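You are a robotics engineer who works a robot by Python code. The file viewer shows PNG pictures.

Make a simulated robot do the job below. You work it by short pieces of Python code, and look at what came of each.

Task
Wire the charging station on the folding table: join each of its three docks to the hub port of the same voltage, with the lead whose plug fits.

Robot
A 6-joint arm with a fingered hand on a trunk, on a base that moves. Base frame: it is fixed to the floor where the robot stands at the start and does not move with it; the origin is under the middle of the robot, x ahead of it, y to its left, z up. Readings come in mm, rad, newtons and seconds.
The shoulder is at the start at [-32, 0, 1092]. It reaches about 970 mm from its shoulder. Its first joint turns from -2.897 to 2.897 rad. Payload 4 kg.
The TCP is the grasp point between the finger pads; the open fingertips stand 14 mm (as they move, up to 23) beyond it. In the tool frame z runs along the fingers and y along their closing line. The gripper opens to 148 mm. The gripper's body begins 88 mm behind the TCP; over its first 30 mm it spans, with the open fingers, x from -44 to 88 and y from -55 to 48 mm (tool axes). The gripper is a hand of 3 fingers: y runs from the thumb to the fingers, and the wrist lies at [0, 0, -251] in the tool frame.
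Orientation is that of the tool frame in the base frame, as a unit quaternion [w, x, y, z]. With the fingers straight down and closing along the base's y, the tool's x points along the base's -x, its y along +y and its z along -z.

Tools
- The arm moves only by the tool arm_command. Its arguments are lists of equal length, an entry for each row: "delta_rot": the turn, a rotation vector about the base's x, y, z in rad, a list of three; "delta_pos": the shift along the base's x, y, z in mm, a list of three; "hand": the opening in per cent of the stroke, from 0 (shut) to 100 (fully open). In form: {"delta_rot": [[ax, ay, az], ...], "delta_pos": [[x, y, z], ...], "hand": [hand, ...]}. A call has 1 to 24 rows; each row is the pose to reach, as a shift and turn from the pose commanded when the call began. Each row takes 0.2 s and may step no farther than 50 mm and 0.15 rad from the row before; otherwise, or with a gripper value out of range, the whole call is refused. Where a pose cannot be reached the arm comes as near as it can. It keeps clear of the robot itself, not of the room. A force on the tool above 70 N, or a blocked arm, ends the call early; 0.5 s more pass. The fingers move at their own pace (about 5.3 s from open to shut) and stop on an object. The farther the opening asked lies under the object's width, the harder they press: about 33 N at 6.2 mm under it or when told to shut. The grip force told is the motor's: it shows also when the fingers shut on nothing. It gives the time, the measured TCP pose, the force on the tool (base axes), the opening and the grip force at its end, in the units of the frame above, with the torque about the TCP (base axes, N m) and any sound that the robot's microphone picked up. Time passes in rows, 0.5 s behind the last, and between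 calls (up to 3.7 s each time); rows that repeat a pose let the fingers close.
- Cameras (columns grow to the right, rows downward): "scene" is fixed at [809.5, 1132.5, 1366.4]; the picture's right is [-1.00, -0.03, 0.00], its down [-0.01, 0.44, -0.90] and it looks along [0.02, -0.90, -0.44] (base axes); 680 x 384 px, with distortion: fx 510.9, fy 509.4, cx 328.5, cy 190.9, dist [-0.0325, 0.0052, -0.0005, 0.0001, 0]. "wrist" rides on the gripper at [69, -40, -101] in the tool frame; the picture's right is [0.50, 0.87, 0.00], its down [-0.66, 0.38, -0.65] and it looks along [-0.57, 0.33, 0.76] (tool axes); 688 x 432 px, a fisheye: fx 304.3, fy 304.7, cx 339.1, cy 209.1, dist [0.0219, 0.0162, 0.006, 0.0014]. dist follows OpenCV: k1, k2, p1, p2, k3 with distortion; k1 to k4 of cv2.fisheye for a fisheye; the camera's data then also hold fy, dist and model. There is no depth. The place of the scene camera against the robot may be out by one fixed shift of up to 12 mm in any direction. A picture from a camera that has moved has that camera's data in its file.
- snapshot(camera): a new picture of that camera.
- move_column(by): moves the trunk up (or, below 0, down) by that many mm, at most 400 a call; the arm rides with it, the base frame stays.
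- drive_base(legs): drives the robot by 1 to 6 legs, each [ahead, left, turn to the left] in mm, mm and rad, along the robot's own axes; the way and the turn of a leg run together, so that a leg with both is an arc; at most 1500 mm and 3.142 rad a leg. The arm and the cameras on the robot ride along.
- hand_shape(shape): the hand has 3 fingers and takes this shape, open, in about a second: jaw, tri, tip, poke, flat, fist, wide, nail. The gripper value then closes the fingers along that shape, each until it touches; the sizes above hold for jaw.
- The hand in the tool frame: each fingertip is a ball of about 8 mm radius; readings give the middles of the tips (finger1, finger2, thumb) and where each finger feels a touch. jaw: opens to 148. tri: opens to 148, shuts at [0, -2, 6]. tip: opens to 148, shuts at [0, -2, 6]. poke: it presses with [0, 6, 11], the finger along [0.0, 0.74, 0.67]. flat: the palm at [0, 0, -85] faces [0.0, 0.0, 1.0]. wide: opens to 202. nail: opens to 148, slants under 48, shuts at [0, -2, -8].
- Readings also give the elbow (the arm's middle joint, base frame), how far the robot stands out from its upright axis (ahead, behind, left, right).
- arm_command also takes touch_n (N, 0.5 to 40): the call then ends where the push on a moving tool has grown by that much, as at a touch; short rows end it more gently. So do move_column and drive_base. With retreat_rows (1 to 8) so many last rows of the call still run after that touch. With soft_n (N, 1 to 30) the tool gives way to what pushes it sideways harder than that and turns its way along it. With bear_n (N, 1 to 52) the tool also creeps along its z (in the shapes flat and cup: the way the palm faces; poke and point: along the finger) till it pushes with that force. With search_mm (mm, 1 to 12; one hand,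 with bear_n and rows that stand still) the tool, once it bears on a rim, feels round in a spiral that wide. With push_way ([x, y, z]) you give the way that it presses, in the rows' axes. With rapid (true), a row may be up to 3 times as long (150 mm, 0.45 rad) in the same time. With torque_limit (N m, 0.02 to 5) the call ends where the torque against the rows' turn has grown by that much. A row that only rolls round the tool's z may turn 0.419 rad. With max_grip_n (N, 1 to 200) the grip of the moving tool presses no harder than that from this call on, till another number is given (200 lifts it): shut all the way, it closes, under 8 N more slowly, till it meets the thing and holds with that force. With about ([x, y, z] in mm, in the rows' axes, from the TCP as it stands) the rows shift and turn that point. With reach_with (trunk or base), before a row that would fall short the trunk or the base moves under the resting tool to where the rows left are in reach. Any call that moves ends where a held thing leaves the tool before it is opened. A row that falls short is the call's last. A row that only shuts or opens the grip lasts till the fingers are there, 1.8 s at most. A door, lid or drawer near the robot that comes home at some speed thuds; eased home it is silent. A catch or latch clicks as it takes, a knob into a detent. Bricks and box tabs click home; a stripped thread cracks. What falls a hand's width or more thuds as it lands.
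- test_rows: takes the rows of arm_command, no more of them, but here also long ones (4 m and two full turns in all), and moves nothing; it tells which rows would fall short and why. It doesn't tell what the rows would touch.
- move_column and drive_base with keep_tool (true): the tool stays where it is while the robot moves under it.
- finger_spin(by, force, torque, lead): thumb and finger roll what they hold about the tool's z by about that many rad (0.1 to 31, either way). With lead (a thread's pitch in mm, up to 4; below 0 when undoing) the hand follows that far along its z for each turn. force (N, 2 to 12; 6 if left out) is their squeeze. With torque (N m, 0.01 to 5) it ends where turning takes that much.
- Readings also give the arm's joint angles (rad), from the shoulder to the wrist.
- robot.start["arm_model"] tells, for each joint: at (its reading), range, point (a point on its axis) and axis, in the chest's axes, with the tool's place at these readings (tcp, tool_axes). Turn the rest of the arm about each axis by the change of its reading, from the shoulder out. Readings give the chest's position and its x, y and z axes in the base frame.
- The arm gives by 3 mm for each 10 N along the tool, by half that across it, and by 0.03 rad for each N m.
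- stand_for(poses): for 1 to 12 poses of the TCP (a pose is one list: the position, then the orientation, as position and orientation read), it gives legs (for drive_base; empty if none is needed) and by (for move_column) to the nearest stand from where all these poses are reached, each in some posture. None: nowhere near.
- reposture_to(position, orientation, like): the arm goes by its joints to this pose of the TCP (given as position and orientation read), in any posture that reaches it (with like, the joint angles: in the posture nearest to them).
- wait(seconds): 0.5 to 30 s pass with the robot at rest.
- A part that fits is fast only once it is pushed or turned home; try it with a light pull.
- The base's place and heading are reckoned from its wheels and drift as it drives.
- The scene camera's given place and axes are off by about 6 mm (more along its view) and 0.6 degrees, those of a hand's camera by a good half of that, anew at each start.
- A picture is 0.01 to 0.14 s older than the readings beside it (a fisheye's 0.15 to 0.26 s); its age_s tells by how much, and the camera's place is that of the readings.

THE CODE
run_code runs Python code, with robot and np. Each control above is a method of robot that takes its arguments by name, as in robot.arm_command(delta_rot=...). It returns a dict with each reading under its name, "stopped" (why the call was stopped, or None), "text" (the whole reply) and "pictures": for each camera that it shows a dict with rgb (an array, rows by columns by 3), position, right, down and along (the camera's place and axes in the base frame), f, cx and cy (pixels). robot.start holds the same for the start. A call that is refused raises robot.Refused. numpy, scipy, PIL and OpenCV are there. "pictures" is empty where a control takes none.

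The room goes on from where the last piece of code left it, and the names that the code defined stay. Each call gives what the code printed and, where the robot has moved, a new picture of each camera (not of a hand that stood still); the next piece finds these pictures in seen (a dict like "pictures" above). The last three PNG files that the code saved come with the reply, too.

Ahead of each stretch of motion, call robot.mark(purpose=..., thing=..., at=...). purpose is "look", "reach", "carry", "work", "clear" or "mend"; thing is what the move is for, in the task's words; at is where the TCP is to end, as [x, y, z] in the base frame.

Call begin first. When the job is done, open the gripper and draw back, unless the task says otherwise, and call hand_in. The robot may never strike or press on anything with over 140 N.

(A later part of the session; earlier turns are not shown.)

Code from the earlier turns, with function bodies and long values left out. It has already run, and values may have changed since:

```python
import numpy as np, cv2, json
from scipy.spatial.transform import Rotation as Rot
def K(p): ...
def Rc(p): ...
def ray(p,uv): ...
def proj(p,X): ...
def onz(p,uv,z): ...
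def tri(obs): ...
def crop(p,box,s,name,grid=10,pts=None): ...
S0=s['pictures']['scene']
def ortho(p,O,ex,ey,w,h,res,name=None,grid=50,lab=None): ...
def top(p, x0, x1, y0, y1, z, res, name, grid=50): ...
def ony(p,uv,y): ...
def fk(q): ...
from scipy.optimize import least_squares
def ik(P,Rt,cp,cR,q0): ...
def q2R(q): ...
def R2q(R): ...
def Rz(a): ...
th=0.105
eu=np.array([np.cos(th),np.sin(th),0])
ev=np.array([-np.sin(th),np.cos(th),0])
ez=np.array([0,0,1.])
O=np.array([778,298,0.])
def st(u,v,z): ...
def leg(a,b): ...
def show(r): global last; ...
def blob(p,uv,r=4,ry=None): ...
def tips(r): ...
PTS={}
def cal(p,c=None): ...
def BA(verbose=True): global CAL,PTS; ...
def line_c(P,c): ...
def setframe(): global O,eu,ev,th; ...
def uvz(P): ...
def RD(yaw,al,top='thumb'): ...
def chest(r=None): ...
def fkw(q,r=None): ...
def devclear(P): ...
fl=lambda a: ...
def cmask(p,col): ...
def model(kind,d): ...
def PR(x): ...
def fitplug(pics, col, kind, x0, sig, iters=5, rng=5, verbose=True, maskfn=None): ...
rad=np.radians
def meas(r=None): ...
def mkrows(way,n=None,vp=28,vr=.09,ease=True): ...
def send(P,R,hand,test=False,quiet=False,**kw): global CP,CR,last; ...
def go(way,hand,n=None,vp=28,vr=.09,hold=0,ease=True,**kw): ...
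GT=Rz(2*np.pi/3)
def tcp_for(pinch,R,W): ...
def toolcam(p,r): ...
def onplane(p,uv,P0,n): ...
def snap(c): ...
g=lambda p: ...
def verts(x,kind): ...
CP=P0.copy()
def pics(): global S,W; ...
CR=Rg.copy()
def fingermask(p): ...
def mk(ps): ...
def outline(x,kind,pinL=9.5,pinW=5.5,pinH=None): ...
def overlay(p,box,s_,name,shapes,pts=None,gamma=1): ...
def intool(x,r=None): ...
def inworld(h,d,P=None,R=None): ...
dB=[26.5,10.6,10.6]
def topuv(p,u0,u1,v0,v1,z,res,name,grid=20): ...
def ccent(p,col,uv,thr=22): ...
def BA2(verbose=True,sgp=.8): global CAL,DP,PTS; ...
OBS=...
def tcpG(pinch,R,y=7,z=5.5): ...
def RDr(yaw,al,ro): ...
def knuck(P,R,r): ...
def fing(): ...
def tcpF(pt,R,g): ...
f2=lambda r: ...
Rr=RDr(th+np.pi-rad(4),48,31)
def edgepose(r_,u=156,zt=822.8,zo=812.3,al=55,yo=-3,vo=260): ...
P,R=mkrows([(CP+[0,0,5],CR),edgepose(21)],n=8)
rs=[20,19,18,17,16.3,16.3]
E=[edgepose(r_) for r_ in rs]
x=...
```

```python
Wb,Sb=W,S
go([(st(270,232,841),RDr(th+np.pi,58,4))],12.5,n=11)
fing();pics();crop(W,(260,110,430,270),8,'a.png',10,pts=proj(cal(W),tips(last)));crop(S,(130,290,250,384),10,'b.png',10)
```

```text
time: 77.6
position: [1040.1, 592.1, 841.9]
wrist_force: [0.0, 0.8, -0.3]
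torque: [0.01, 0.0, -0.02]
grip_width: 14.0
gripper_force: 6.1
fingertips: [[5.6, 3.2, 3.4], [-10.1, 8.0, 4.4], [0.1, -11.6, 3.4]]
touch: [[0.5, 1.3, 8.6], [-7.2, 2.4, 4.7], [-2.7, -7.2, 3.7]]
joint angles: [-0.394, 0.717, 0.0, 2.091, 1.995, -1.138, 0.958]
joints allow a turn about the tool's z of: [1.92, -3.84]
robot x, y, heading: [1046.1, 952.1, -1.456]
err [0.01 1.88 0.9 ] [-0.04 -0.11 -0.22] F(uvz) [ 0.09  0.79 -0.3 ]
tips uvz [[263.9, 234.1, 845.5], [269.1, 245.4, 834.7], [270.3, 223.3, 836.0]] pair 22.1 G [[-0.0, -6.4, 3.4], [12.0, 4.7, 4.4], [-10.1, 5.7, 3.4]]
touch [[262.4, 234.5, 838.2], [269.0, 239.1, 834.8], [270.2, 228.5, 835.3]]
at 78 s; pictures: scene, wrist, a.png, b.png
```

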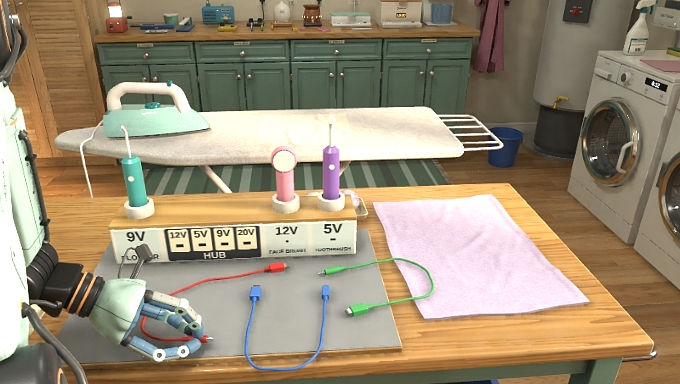

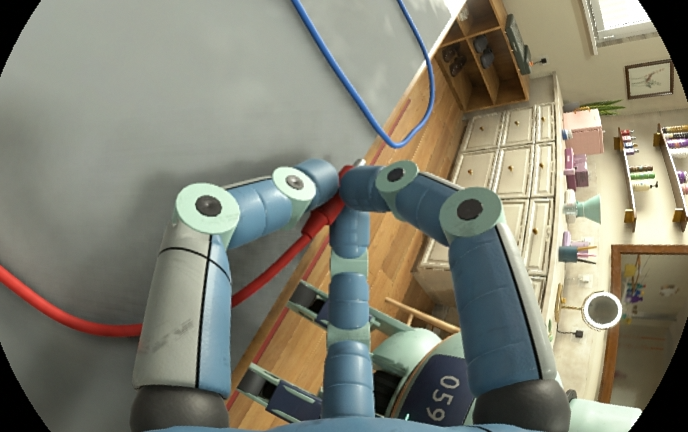

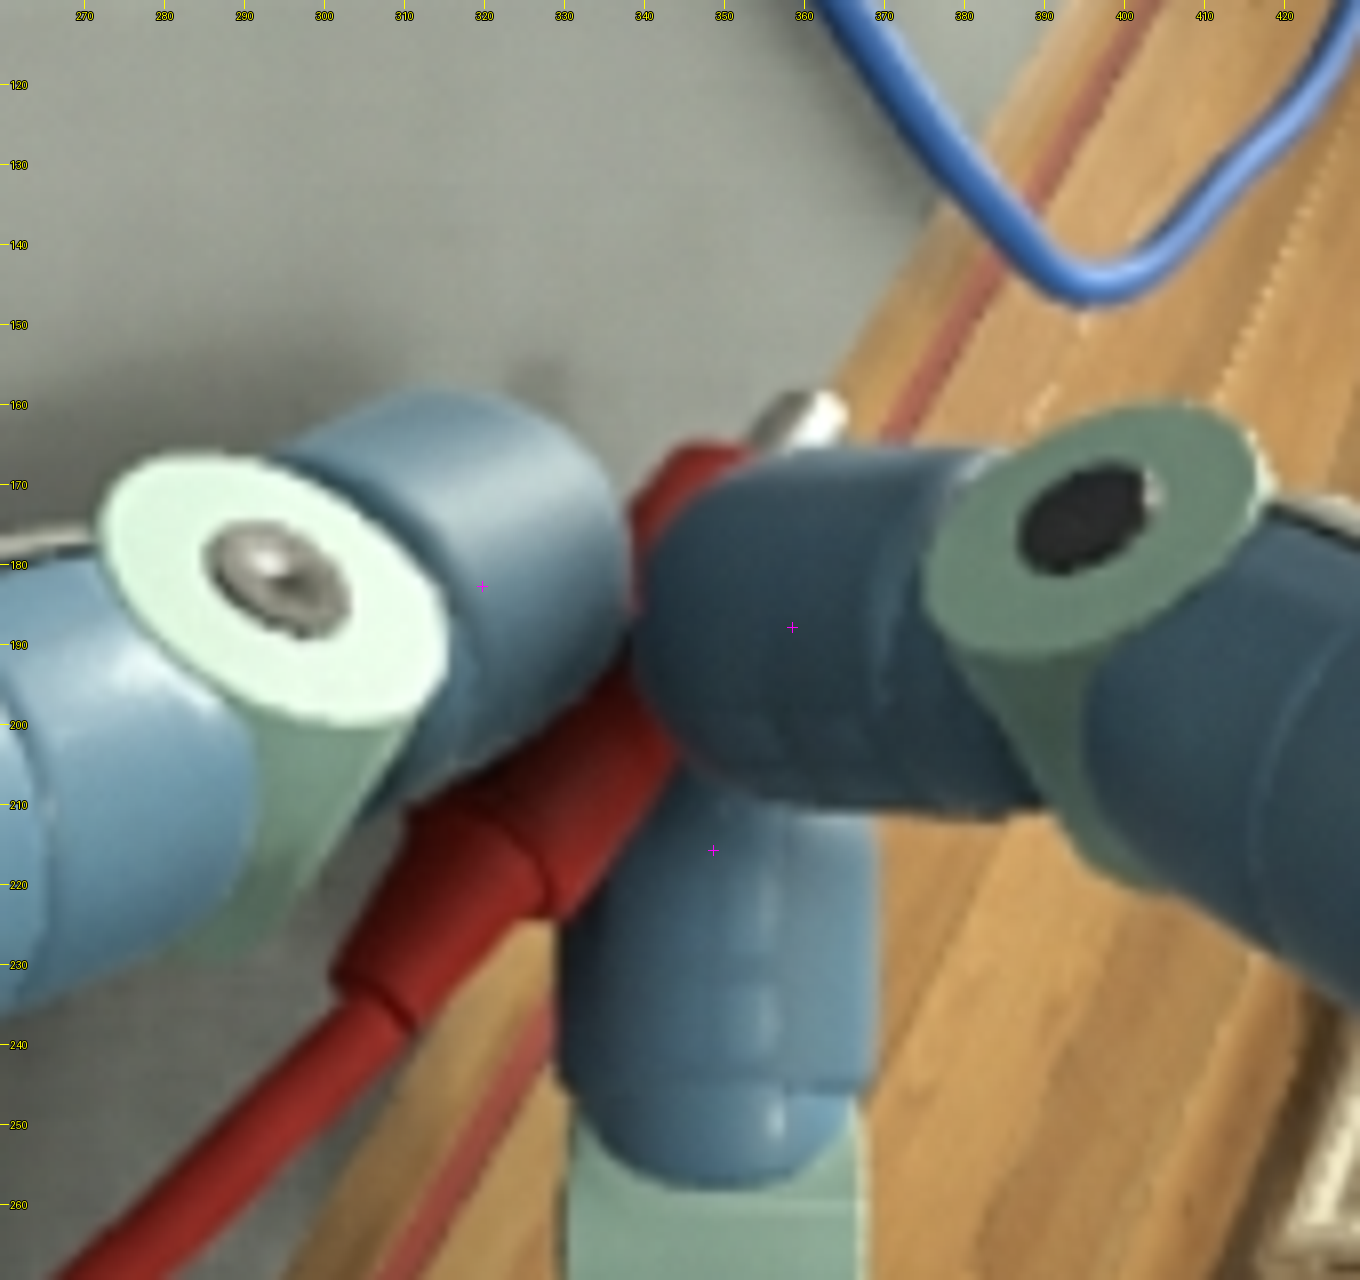

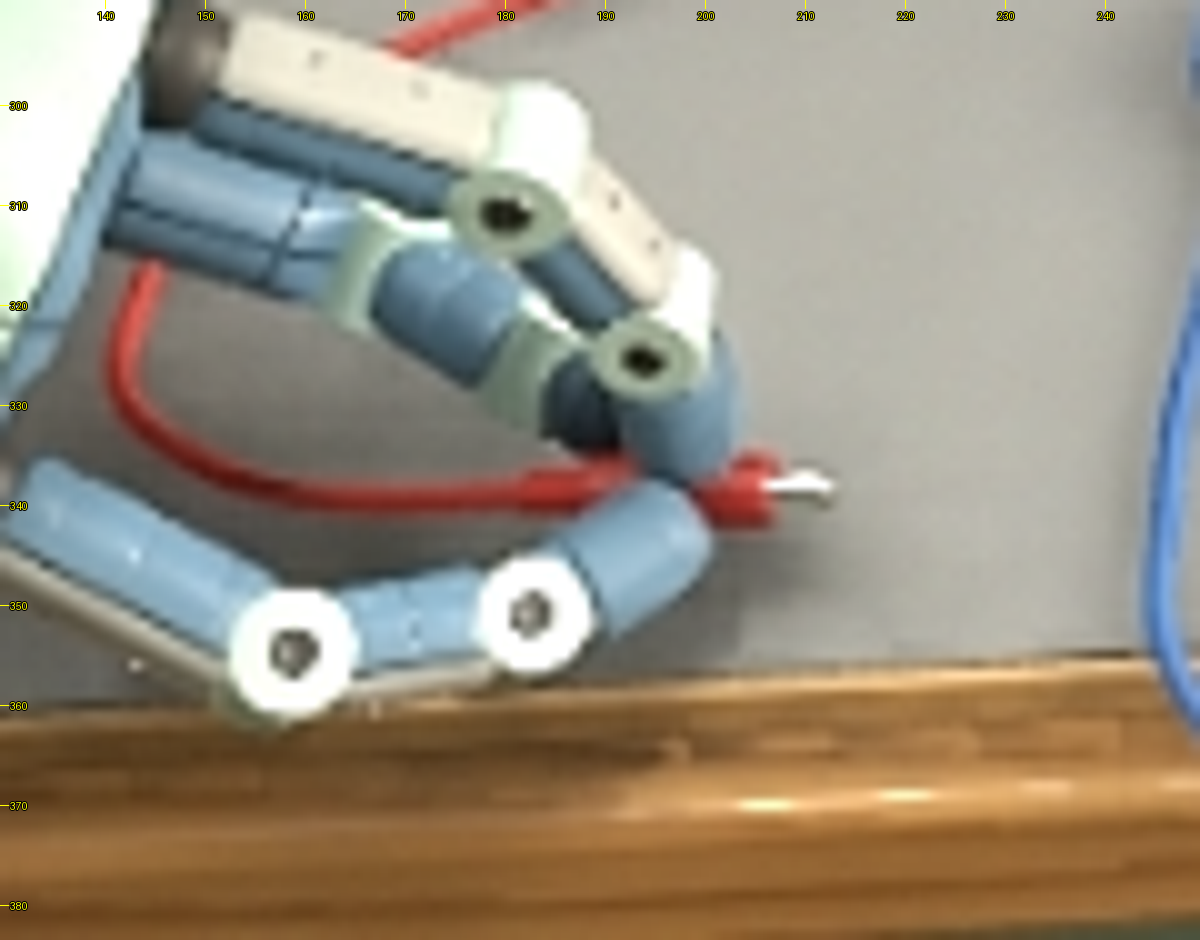

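```python
CT=np.array([69.3,-40.,-101.]);al_=np.array([-.5668,.3268,.7563]);rt_=np.array([.4995,.8663,0]);rt_-=al_*(rt_@al_);CRt=np.array([rt_,np.cross(al_,rt_),al_]).T
def fix(p,r,cmd=None):
    P,R=meas(r);U,_,Vt=np.linalg.svd(Rc(p)@CRt.T+R);R=U@Vt
    Ps=[P,p['position']-R@CT]+([] if cmd is None else [cmd]);P=np.mean(Ps,0)
    q=dict(p);q['position']=P+R@CT;q['right'],q['down'],q['along']=(R@CRt).T;q['P']=P;q['R']=R;return q
def pics():
    global W,S
    W=fix(snap('wrist'),last);S=snap('scene');S['P'],S['R']=W['P'],W['R'];W['r']=S['r']=last;return W,S
Wb=fix(Wb,Wb['r']);Wc=fix(W,last);Sc=S
def axisfit(wobs,sobs,x0):
    def f(x):
        c=GT@x[:3];d=GT@np.array([np.sin(x[3]),-np.cos(x[3])*np.cos(x[4]),np.cos(x[3])*np.sin(x[4])]);r=[]
        for p,s_,uv in wobs: r.append((proj(cal(p),p['P']+p['R']@(c+s_*d))[0]-uv)/.8)
        for i,(p,ob) in enumerate(sobs):
            for s_,uv in ob: r.append((proj(cal(S0),p['P']+x[5+3*i:8+3*i]+p['R']@(c+s_*d))[0]-uv)/.35)
        r.append(x[5:]/1.);return np.concatenate(r)
    r=least_squares(f,np.r_[x0,np.zeros(3*len(sobs))]);x=r.x;sd=np.sqrt(np.diag(np.linalg.inv(r.jac.T@r.jac)))
    print('G centre',x[:3],'yaw,alpha',np.degrees(x[3:5]),'sd',sd[:3],np.degrees(sd[3:5]),'res',r.fun.round(1))
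    return GT@x[:3],GT@np.array([np.sin(x[3]),-np.cos(x[3])*np.cos(x[4]),np.cos(x[3])*np.sin(x[4])])
hc,hd_=axisfit([(Wc,22,(359.3,162.7)),(Wc,13.2,(349.5,174.3)),(Wc,-13.2,(319.7,215.7)),(Wc,-23.2,(306,234))],
 [(Wc,[(22,(212.6,338.8)),(13.2,(206.6,338.7)),(-23.2,(181.5,338.5))]),(Wb,[(22,(285.6,336.3)),(13.2,(279.6,335.8)),(-23.2,(254.5,335))])],[0,3,8,0,1.])
```

```text
G centre [1.04 4.65 8.03] yaw,alpha [ 4.13 57.85] sd [0.39 0.29 0.54] [0.49 0.6 ] res [-0.5 -0.8  0.7 -0.3 -0.3  0.3  0.3  0.3 -1.  -0.2 -0.7  0.1  1.3  0.3 -1.1  0.1 -0.7  0.7  1.9 -0.6 -0.9 -0.5  0.3  0.3 -0.   0.4]
at 78 s; pictures: none, as the robot has not moved
```

```python
def alignR(R0,d_tool,target):
    d=R0@d_tool;ax=np.cross(d,target);return Rot.from_rotvec(ax/np.linalg.norm(ax)*np.arccos(np.clip(d@target,-1,1))).as_matrix()@R0
Ri=alignR(RD(th+1.5*np.pi,58,'f1'),hd_,-ev);htip=hc+22*hd_
Pi=PTS['d9']+30*ev-Ri@htip;print(uvz(Pi))
way=[(st(395,232,850),RDr(th+np.pi+rad(8),58,0)),(st(412,165,868),RDr(th+np.pi+rad(52),58,0)),(Pi+35*ev+3*ez,Ri),(Pi,Ri)]
P,R=mkrows(way,vp=20)
q=last['joint angles']
for p,r_ in list(zip(P,R))[::4]: q,e=ik(p,r_,*chest(),q);print(q,end=' ')
print(len(P))
go(way,12.5,n=24)
fing();pics();crop(W,(260,80,430,240),8,'a.png',10,pts=proj(cal(W),[PTS['d9'],W['P']+W['R']@htip]));crop(S,(60,200,320,370),6,'b.png',10)
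```

```text
[407.32  56.39 861.67]
[-0.42  0.72  0.    2.09  2.01 -1.15  0.95] [-0.53  0.73  0.    2.04  2.08 -1.19  0.9 ] [-0.65  0.76  0.    1.95  2.16 -1.25  0.81] [-0.69  0.71 -0.    2.08  1.88 -1.17  0.82] [-0.67  0.64 -0.    2.23  1.49 -1.09  0.87] [-0.54  0.6   0.    2.36  0.98 -1.05  0.95] [-0.34  0.59 -0.    2.41  0.46 -1.03  0.99] [-0.21  0.6  -0.    2.34  0.16 -0.97  1.  ] 31
time: 82.7
position: [1197.4, 430.8, 862.5]
wrist_force: [0.0, 0.2, 0.7]
torque: [-0.01, -0.02, -0.03]
grip_width: 13.7
gripper_force: 5.9
fingertips: [[5.3, 2.3, 2.0], [-10.1, 8.0, 4.4], [0.6, -11.7, 5.1]]
touch: [[-0.2, 0.2, 5.9], [-7.2, 3.0, 4.8], [-3.1, -6.9, 4.1]]
joint angles: [-0.199, 0.607, 0.0, 2.278, 0.154, -0.911, 0.995]
joints allow a turn about the tool's z of: [1.92, -4.014]
robot x, y, heading: [1046.1, 952.1, -1.456]
err [ 0.24 -1.23  0.83] [ 0.15 -0.05 -0.13] F(uvz) [0.02 0.2  0.7 ]
tips uvz [[408.4, 50.4, 866.3], [395.6, 53.1, 856.1], [417.9, 54.4, 855.3]] pair 22.4 G [[-0.7, -5.7, 2.0], [12.0, 4.7, 4.4], [-10.4, 5.3, 5.1]]
touch [[407.5, 50.2, 859.3], [401.3, 53.2, 855.9], [411.8, 55.3, 855.1]]
at 83 s; pictures: scene, wrist, a.png, b.png
```

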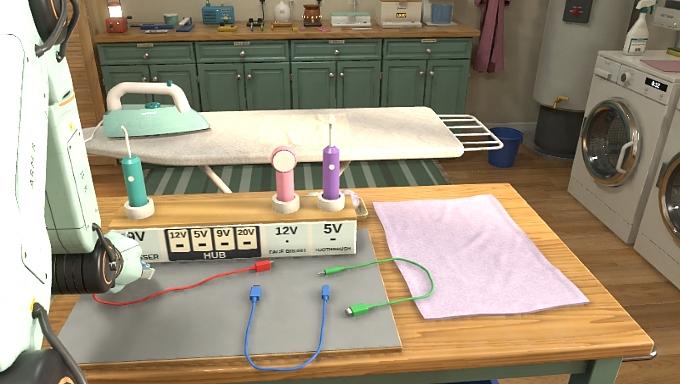

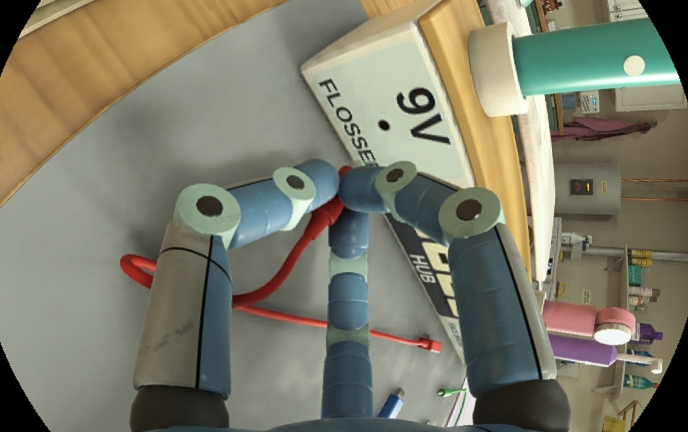

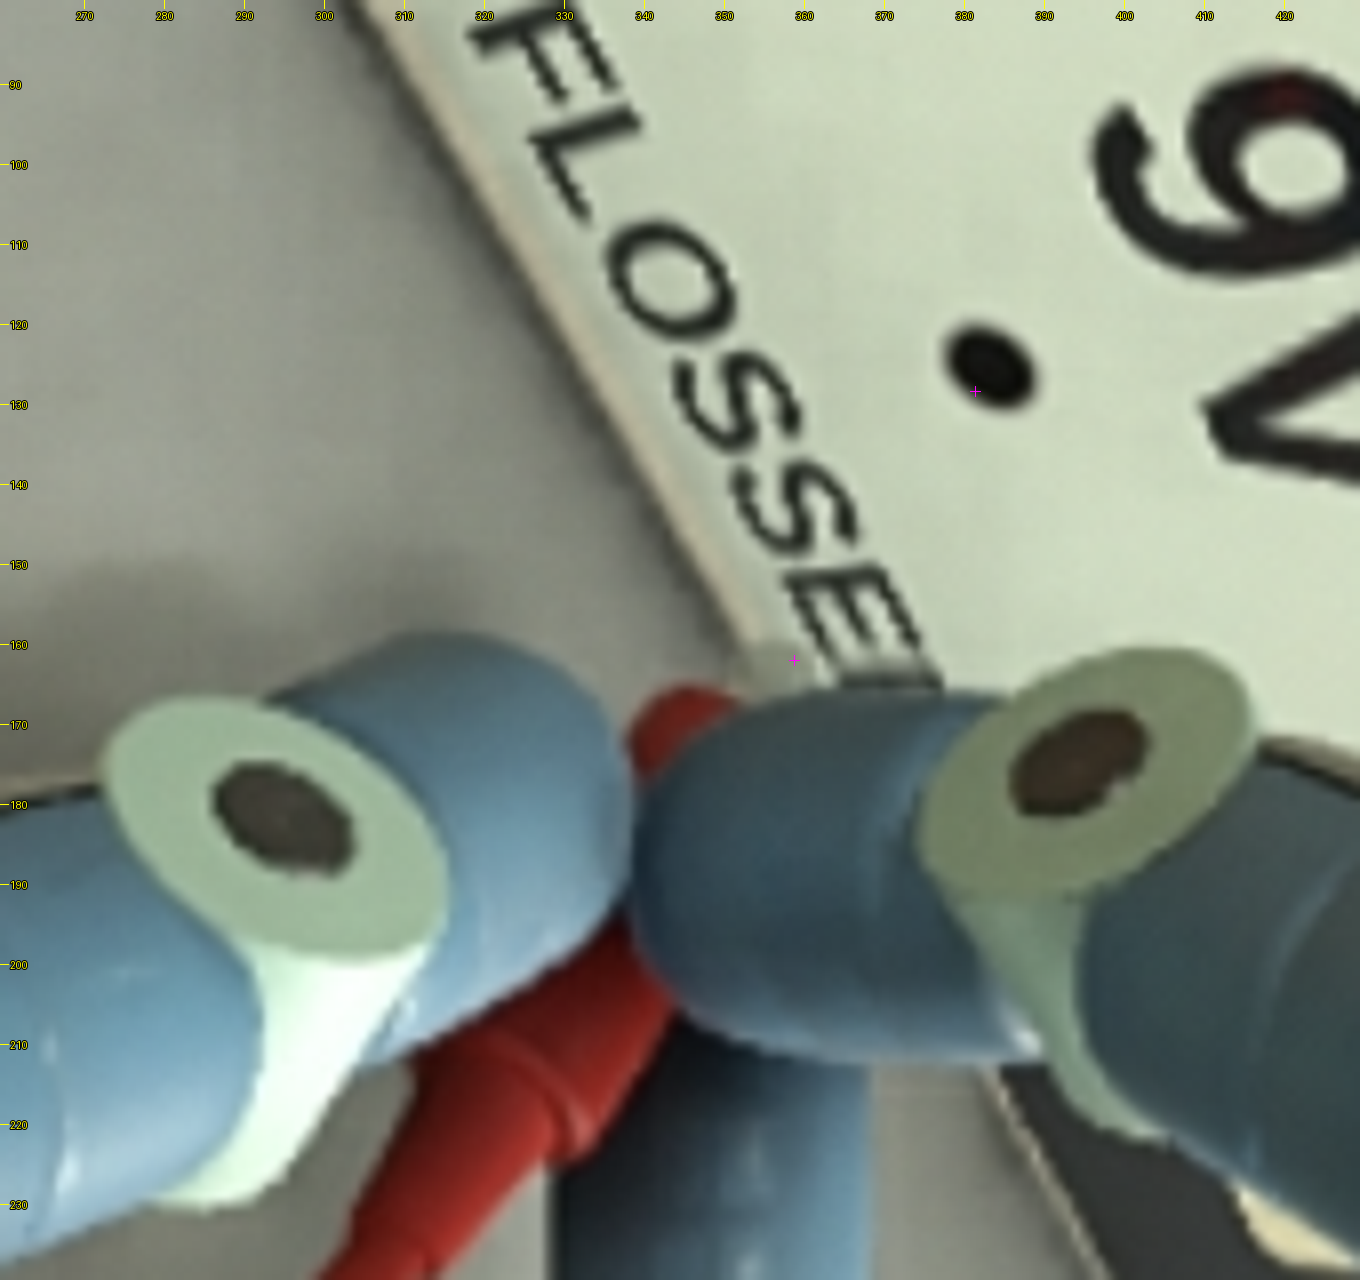

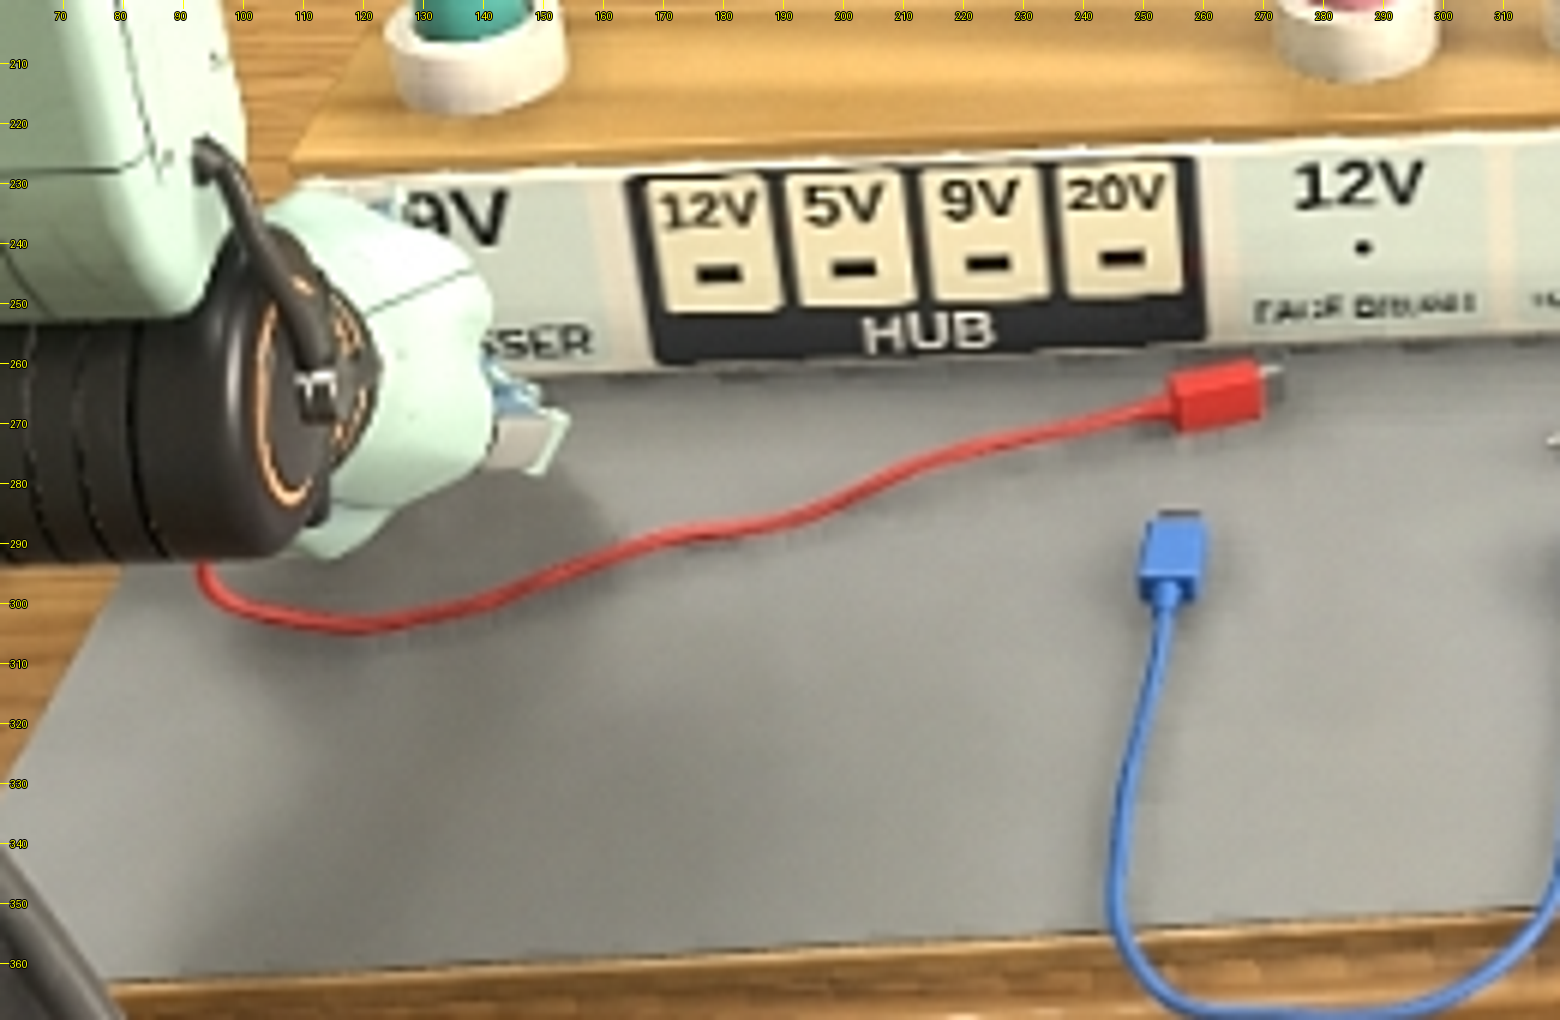

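```python
W10=W
def avg(c,n=8):
    p=snap(c);p['rgb']=np.mean([p['rgb']]+[snap(c)['rgb'] for i in range(n-1)],0);return p
W['rgb']=avg('wrist')['rgb']
def enh(p,box,s_,name,pts=None,lo=2,hi=98,shapes=()):
    im=p['rgb'].astype(float);a=im[box[1]:box[3],box[0]:box[2]];l,h=np.percentile(a,lo),np.percentile(a,hi)
    q=dict(p);q['rgb']=np.clip((im-l)/(h-l),0,1)*255;overlay(q,box,s_,name,shapes,pts)
def xw(p,c,d,dims=dB):
    D=p['R']@d;return np.r_[p['P']+p['R']@c,np.arctan2(D[1],D[0]),-np.arcsin(D[2]),0,dims]
enh(W,(335,145,380,185),24,'a.png',lo=20);enh(W,(290,145,380,250),11,'b.png',shapes=outline(xw(W,hc,hd_),'cyl',8.7),pts=[W['P']+W['R']@(hc-23.2*hd_)])
def face(p,u0,u1,z0,z1,res,name,v=0): return ortho(cal(p),st(u1,v,z1),-eu,-ez,u1-u0,z1-z0,res,name,10,(u1,-1,z1,-1))
face(W,330,460,805,905,.1,'c.png')
b=blob(W,(383,125),10,10);print(b,uvz(onplane(cal(W),b[0],O,ev)),uvz(PTS['d9']))
```

```text
(array([383.72, 124.72]), 78.98899470899471) [408.57   0.   855.88] [406.6    0.   853.46]
at 83 s; pictures: a.png, b.png, c.png
```

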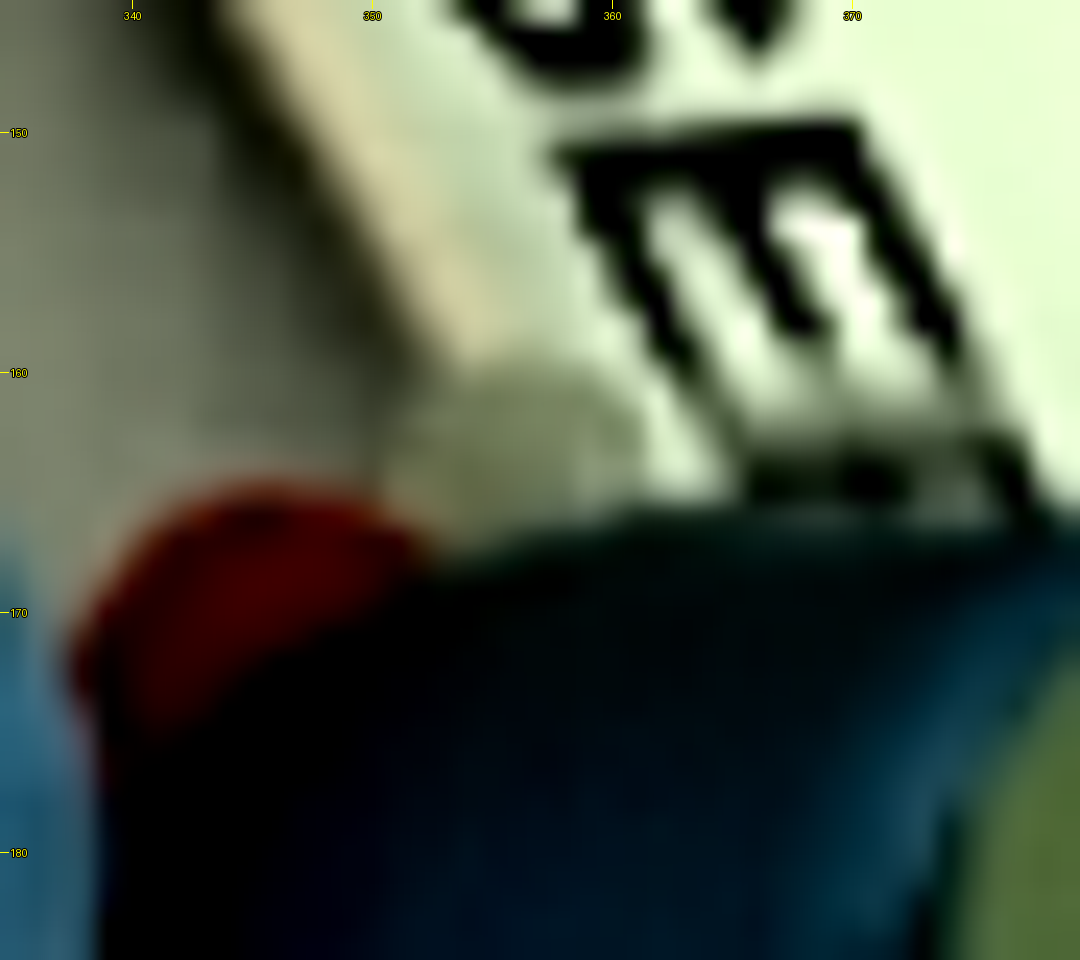

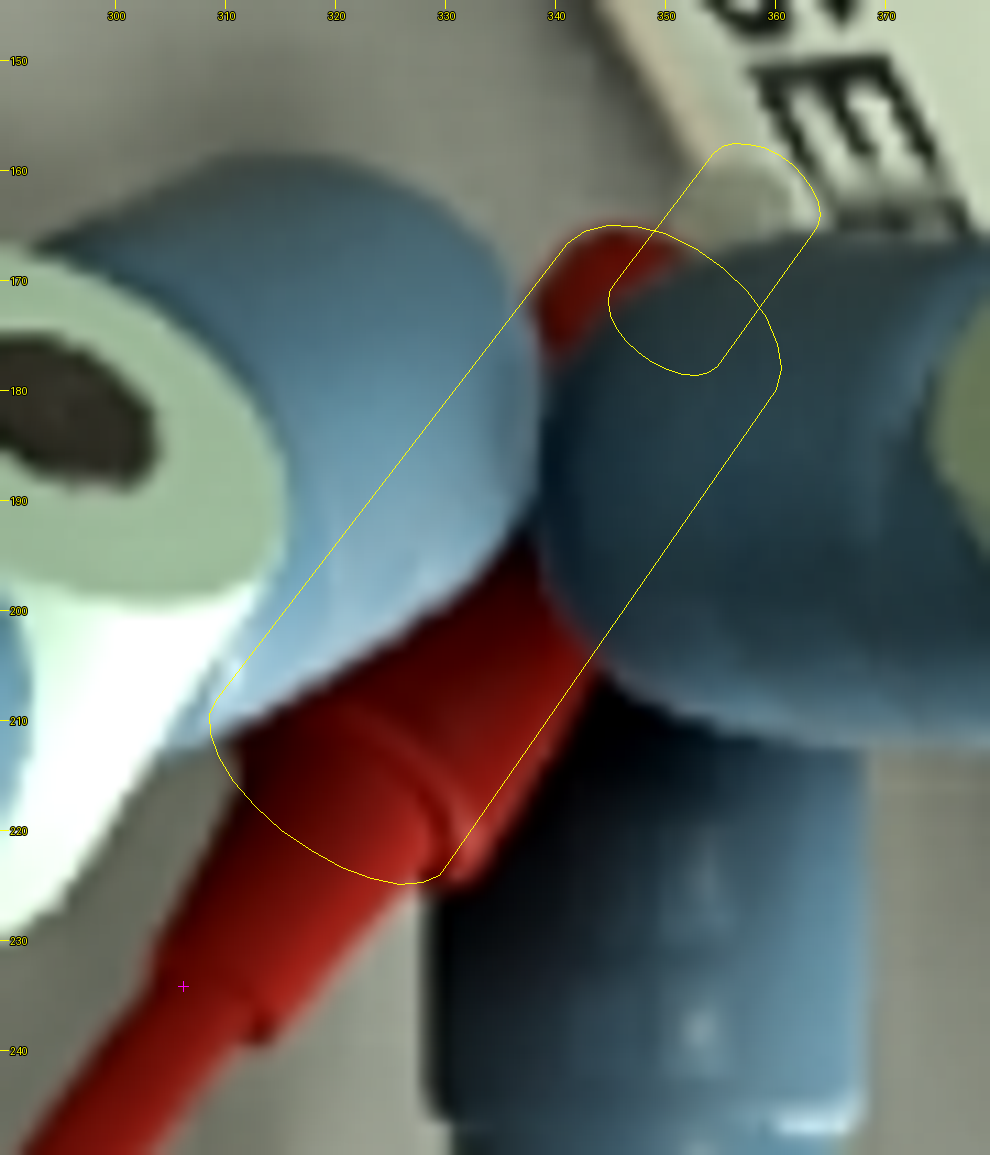

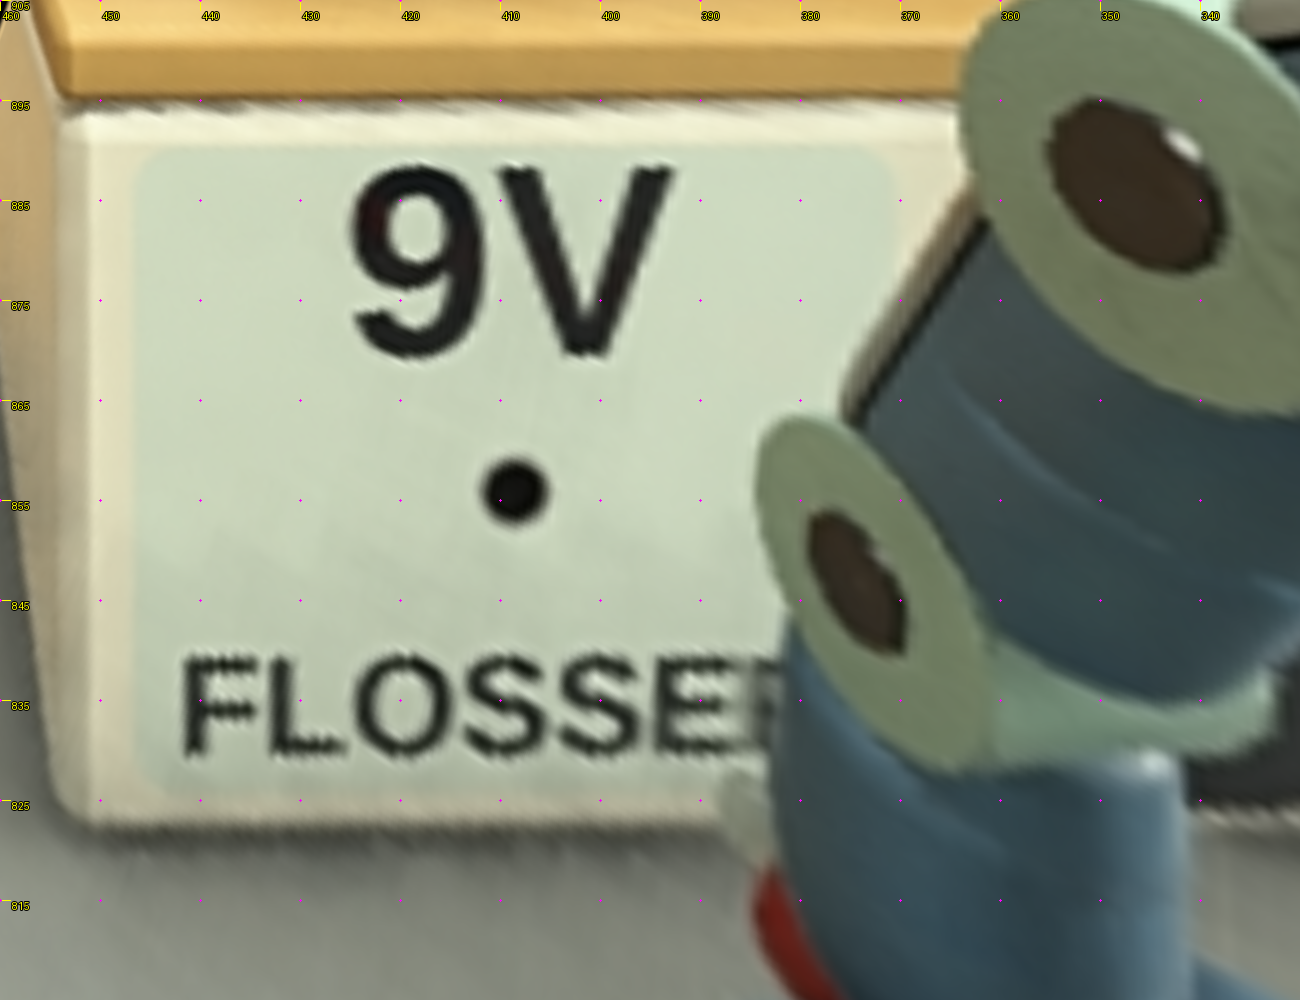

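```python
OBS+=[('d9',W10,b[0],.3)]
r=BA2(False);setframe();print(th,O,PTS['d9'],DP[-1])
def gdir(x): return GT@np.array([np.sin(x[0]),-np.cos(x[0])*np.cos(x[1]),np.cos(x[0])*np.sin(x[1])])
def refit(p,obs,c0,d0,sp=-4):
    g=GT.T@d0;a0=np.array([np.arcsin(g[0]),np.arctan2(g[2],-g[1])]);piv=c0+sp*d0
    def f(x):
        d=gdir(x[3:]);c=piv+x[:3]-sp*d
        return np.concatenate([(proj(cal(p),p['P']+p['R']@(c+s_*d))[0]-uv)/.7 for s_,uv in obs]+[x[:3]/.4,(x[3:]-a0)/.1])
    r=least_squares(f,np.r_[0,0,0,a0]);x=r.x;d=gdir(x[3:]);print('shift',GT.T@x[:3],'yaw,alpha',np.degrees(x[3:]),r.fun.round(1));return piv+x[:3]-sp*d,d
hc,hd_=axisfit([(Wc,22,(359.8,162.6)),(Wc,13.2,(349.5,174.3)),(Wc,-13.2,(319.7,215.7)),(Wc,-23.2,(306,234))],
 [(Wc,[(22,(212.6,338.8)),(13.2,(206.6,338.7)),(-23.2,(181.5,338.5))]),(Wb,[(22,(285.6,336.3)),(13.2,(279.6,335.8)),(-23.2,(254.5,335))])],[0,3,8,0,1.])
hc2,hd2=refit(W10,[(22,(356.1,163.7)),(-13.2,(322.3,217)),(-23.2,(308.7,235.6))],hc,hd_)
htip=hc2+22*hd2;print(uvz(W['P']+W['R']@htip),uvz(PTS['d9']),np.array([eu,ev,ez])@W['R']@hd2,uvz(onplane(cal(W),b[0],O,ev)))
```

```text
cal [ 8.97 32.98 -1.61] [ 1.54 -2.59  8.53] [-2.08 -1.82  5.82] [-0.66 -0.21  6.73] sd [0.59 0.65 0.83] [2.97 3.13 3.67] rms 0.6067687471479991
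big []
0.11299564654365644 [799.05 328.29   0.  ] [1203.7   374.21  853.68] [-0.25  0.37 -0.39  0.27  0.02 -0.17]
G centre [0.87 4.62 7.69] yaw,alpha [ 4.39 57.71] sd [0.39 0.29 0.54] [0.49 0.6 ] res [-0.8 -0.6  1.  -0.3 -0.2  0.3  0.2  0.3 -1.  -0.2 -0.7  0.1  1.3  0.4 -1.1  0.1 -0.7  0.6  2.  -0.6 -0.8 -0.4  0.4  0.4  0.1  0.2]
shift [ 0.38 -0.03 -0.26] yaw,alpha [ 4.54 62.25] [ 0.2 -0.3 -1.5 -0.1  0.9 -0.3 -0.4  0.9 -0.6  0.   0.8]
[405.95  31.23 853.04] [407.25  -0.   853.68] [-0.   -1.   -0.08] [407.71  -0.   854.45]
at 83 s; pictures: none, as the robot has not moved
```

```python
def aim(sock,gap,htip,Rn):
    # move so that the tip (tool frame) gets gap before the socket, both as seen in the current picture
    Pn=sock+gap*ev-Rn@CR.T@W['R']@htip;return Pn+(CP-W['P'])
sock=onplane(cal(W),b[0],O,ev)
Ri=alignR(CR,hd2,-ev);go([(aim(sock,4.5,htip,Ri),Ri)],12.5,n=6)
def look(box=(335,135,395,185),s_=20,pts=None):
    pics();W['rgb']=avg('wrist')['rgb'];enh(W,box,s_,'a.png',lo=3,pts=pts() if pts else None);crop(W,(260,80,430,250),7,'b.png',10)
fing();look(pts=lambda:[PTS['d9'],W['P']+W['R']@htip])
```

```text
time: 84.9
position: [1202.9, 406.4, 862.4]
wrist_force: [0.2, 0.4, 1.1]
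torque: [0.02, 0.0, -0.04]
grip_width: 11.9
gripper_force: 0.9
fingertips: [[8.8, 6.4, 4.8], [-11.6, 7.3, 4.5], [0.2, -13.4, 6.4]]
touch: [-, [-8.3, 2.1, 6.7], [-3.1, -6.9, 4.5]]
joint angles: [-0.195, 0.668, 0.0, 2.211, 0.152, -0.984, 0.983]
joints allow a turn about the tool's z of: [1.92, -4.014]
robot x, y, heading: [1046.1, 952.1, -1.456]
err [1.11 0.06 1.33] [ 0.07  0.3  -0.21] F(uvz) [0.24 0.37 1.1 ]
tips uvz [[409.7, 22.7, 869.7], [398.0, 30.2, 854.8], [421.9, 30.4, 853.5]] pair 23.9 G [[1.1, -10.8, 4.8], [12.1, 6.4, 4.5], [-11.7, 6.5, 6.4]]
touch [None, [404.3, 28.6, 853.9], [414.5, 31.3, 854.8]]
at 85 s; pictures: scene, wrist, a.png, b.png
```

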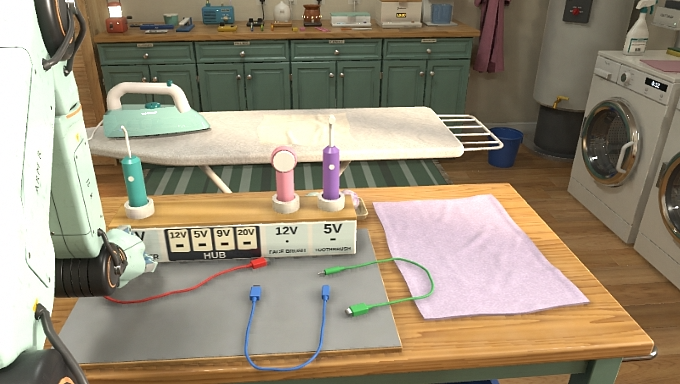

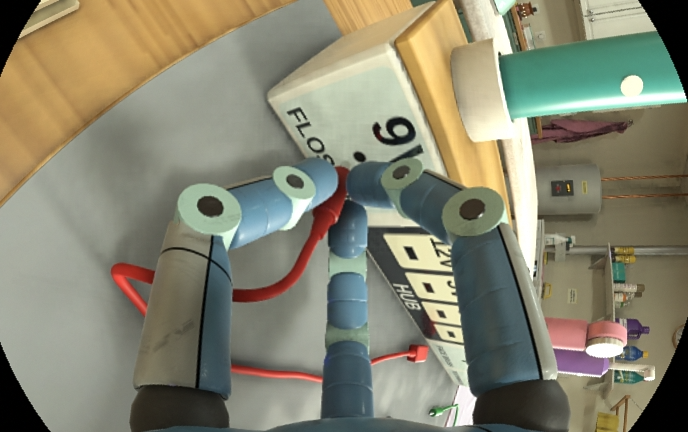

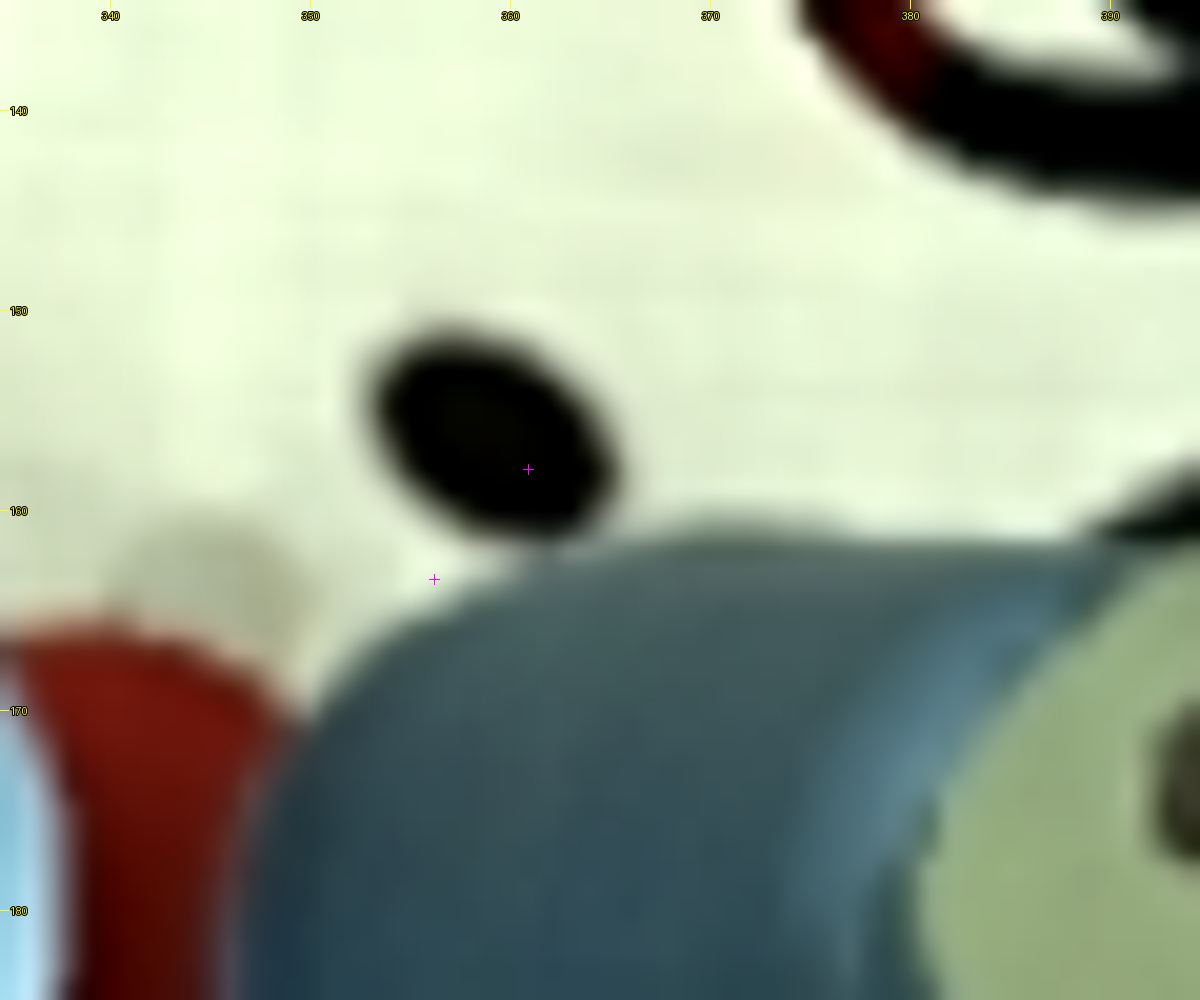

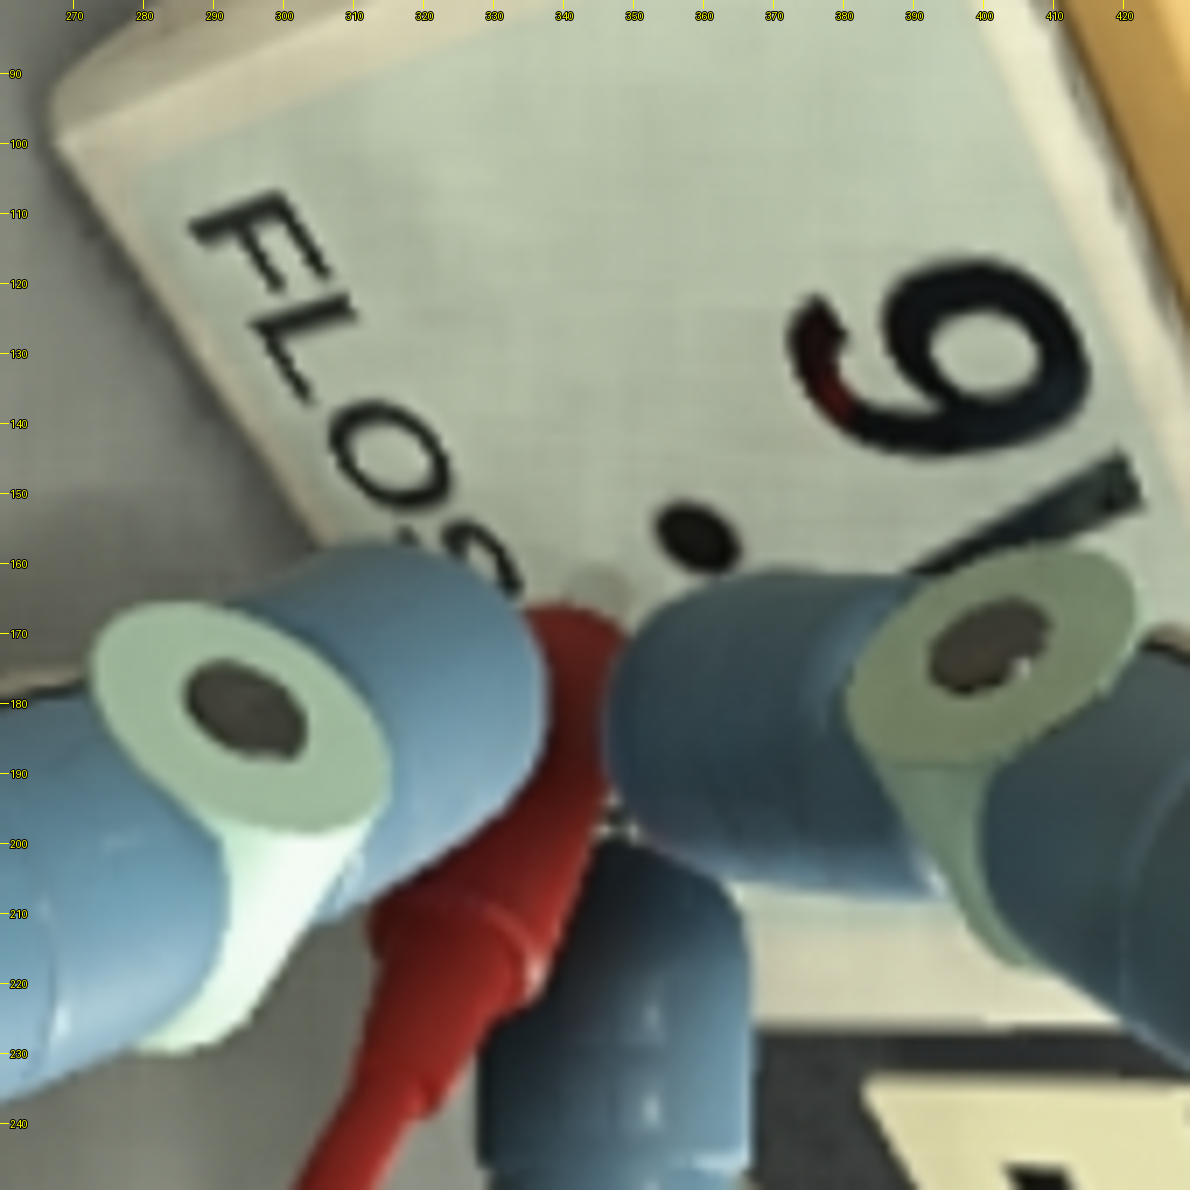

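```python
W11=W;OBS+=[('d9',W11,np.array([359.2,156.3]),.3)]
Rn=Rot.from_rotvec(-eu*rad(8)).as_matrix()@CR;print((Rn@hd2)[2])
Pn=CP+CR@hc2-Rn@hc2+3*ev
P,R=mkrows([(Pn,Rn)],n=3)
send(np.vstack([CP,CP,CP,P]),np.concatenate([[CR]*3,R]),0,max_grip_n=7)
fing();look()
```

```text
0.13917310096006139
time: 86.6
position: [1201.5, 411.8, 861.8]
wrist_force: [-0.3, 0.3, -0.2]
torque: [0.05, 0.01, 0.01]
grip_width: 8.3
gripper_force: 4.7
fingertips: [[5.0, 2.4, 2.8], [-10.2, 8.0, 4.7], [-0.2, -11.9, 5.2]]
touch: [[-1.1, -0.8, 5.1], [-7.0, 3.2, 6.9], [-2.1, -5.9, 5.9]]
joint angles: [-0.202, 0.754, 0.0, 2.232, 0.148, -1.227, 0.993]
joints allow a turn about the tool's z of: [1.92, -4.014]
robot x, y, heading: [1046.1, 952.1, -1.456]
err [0.16 1.44 1.43] [ 0.05  0.3  -0.43] F(uvz) [-0.26  0.33 -0.2 ]
tips uvz [[410.1, 33.1, 866.0], [397.4, 34.0, 855.9], [419.5, 35.5, 854.1]] pair 22.3 G [[-0.4, -5.5, 2.8], [12.0, 4.8, 4.7], [-10.2, 6.1, 5.2]]
touch [[409.7, 33.3, 858.8], [403.3, 32.2, 855.4], [413.5, 34.0, 855.2]]
at 87 s; pictures: scene, wrist, a.png, b.png
```

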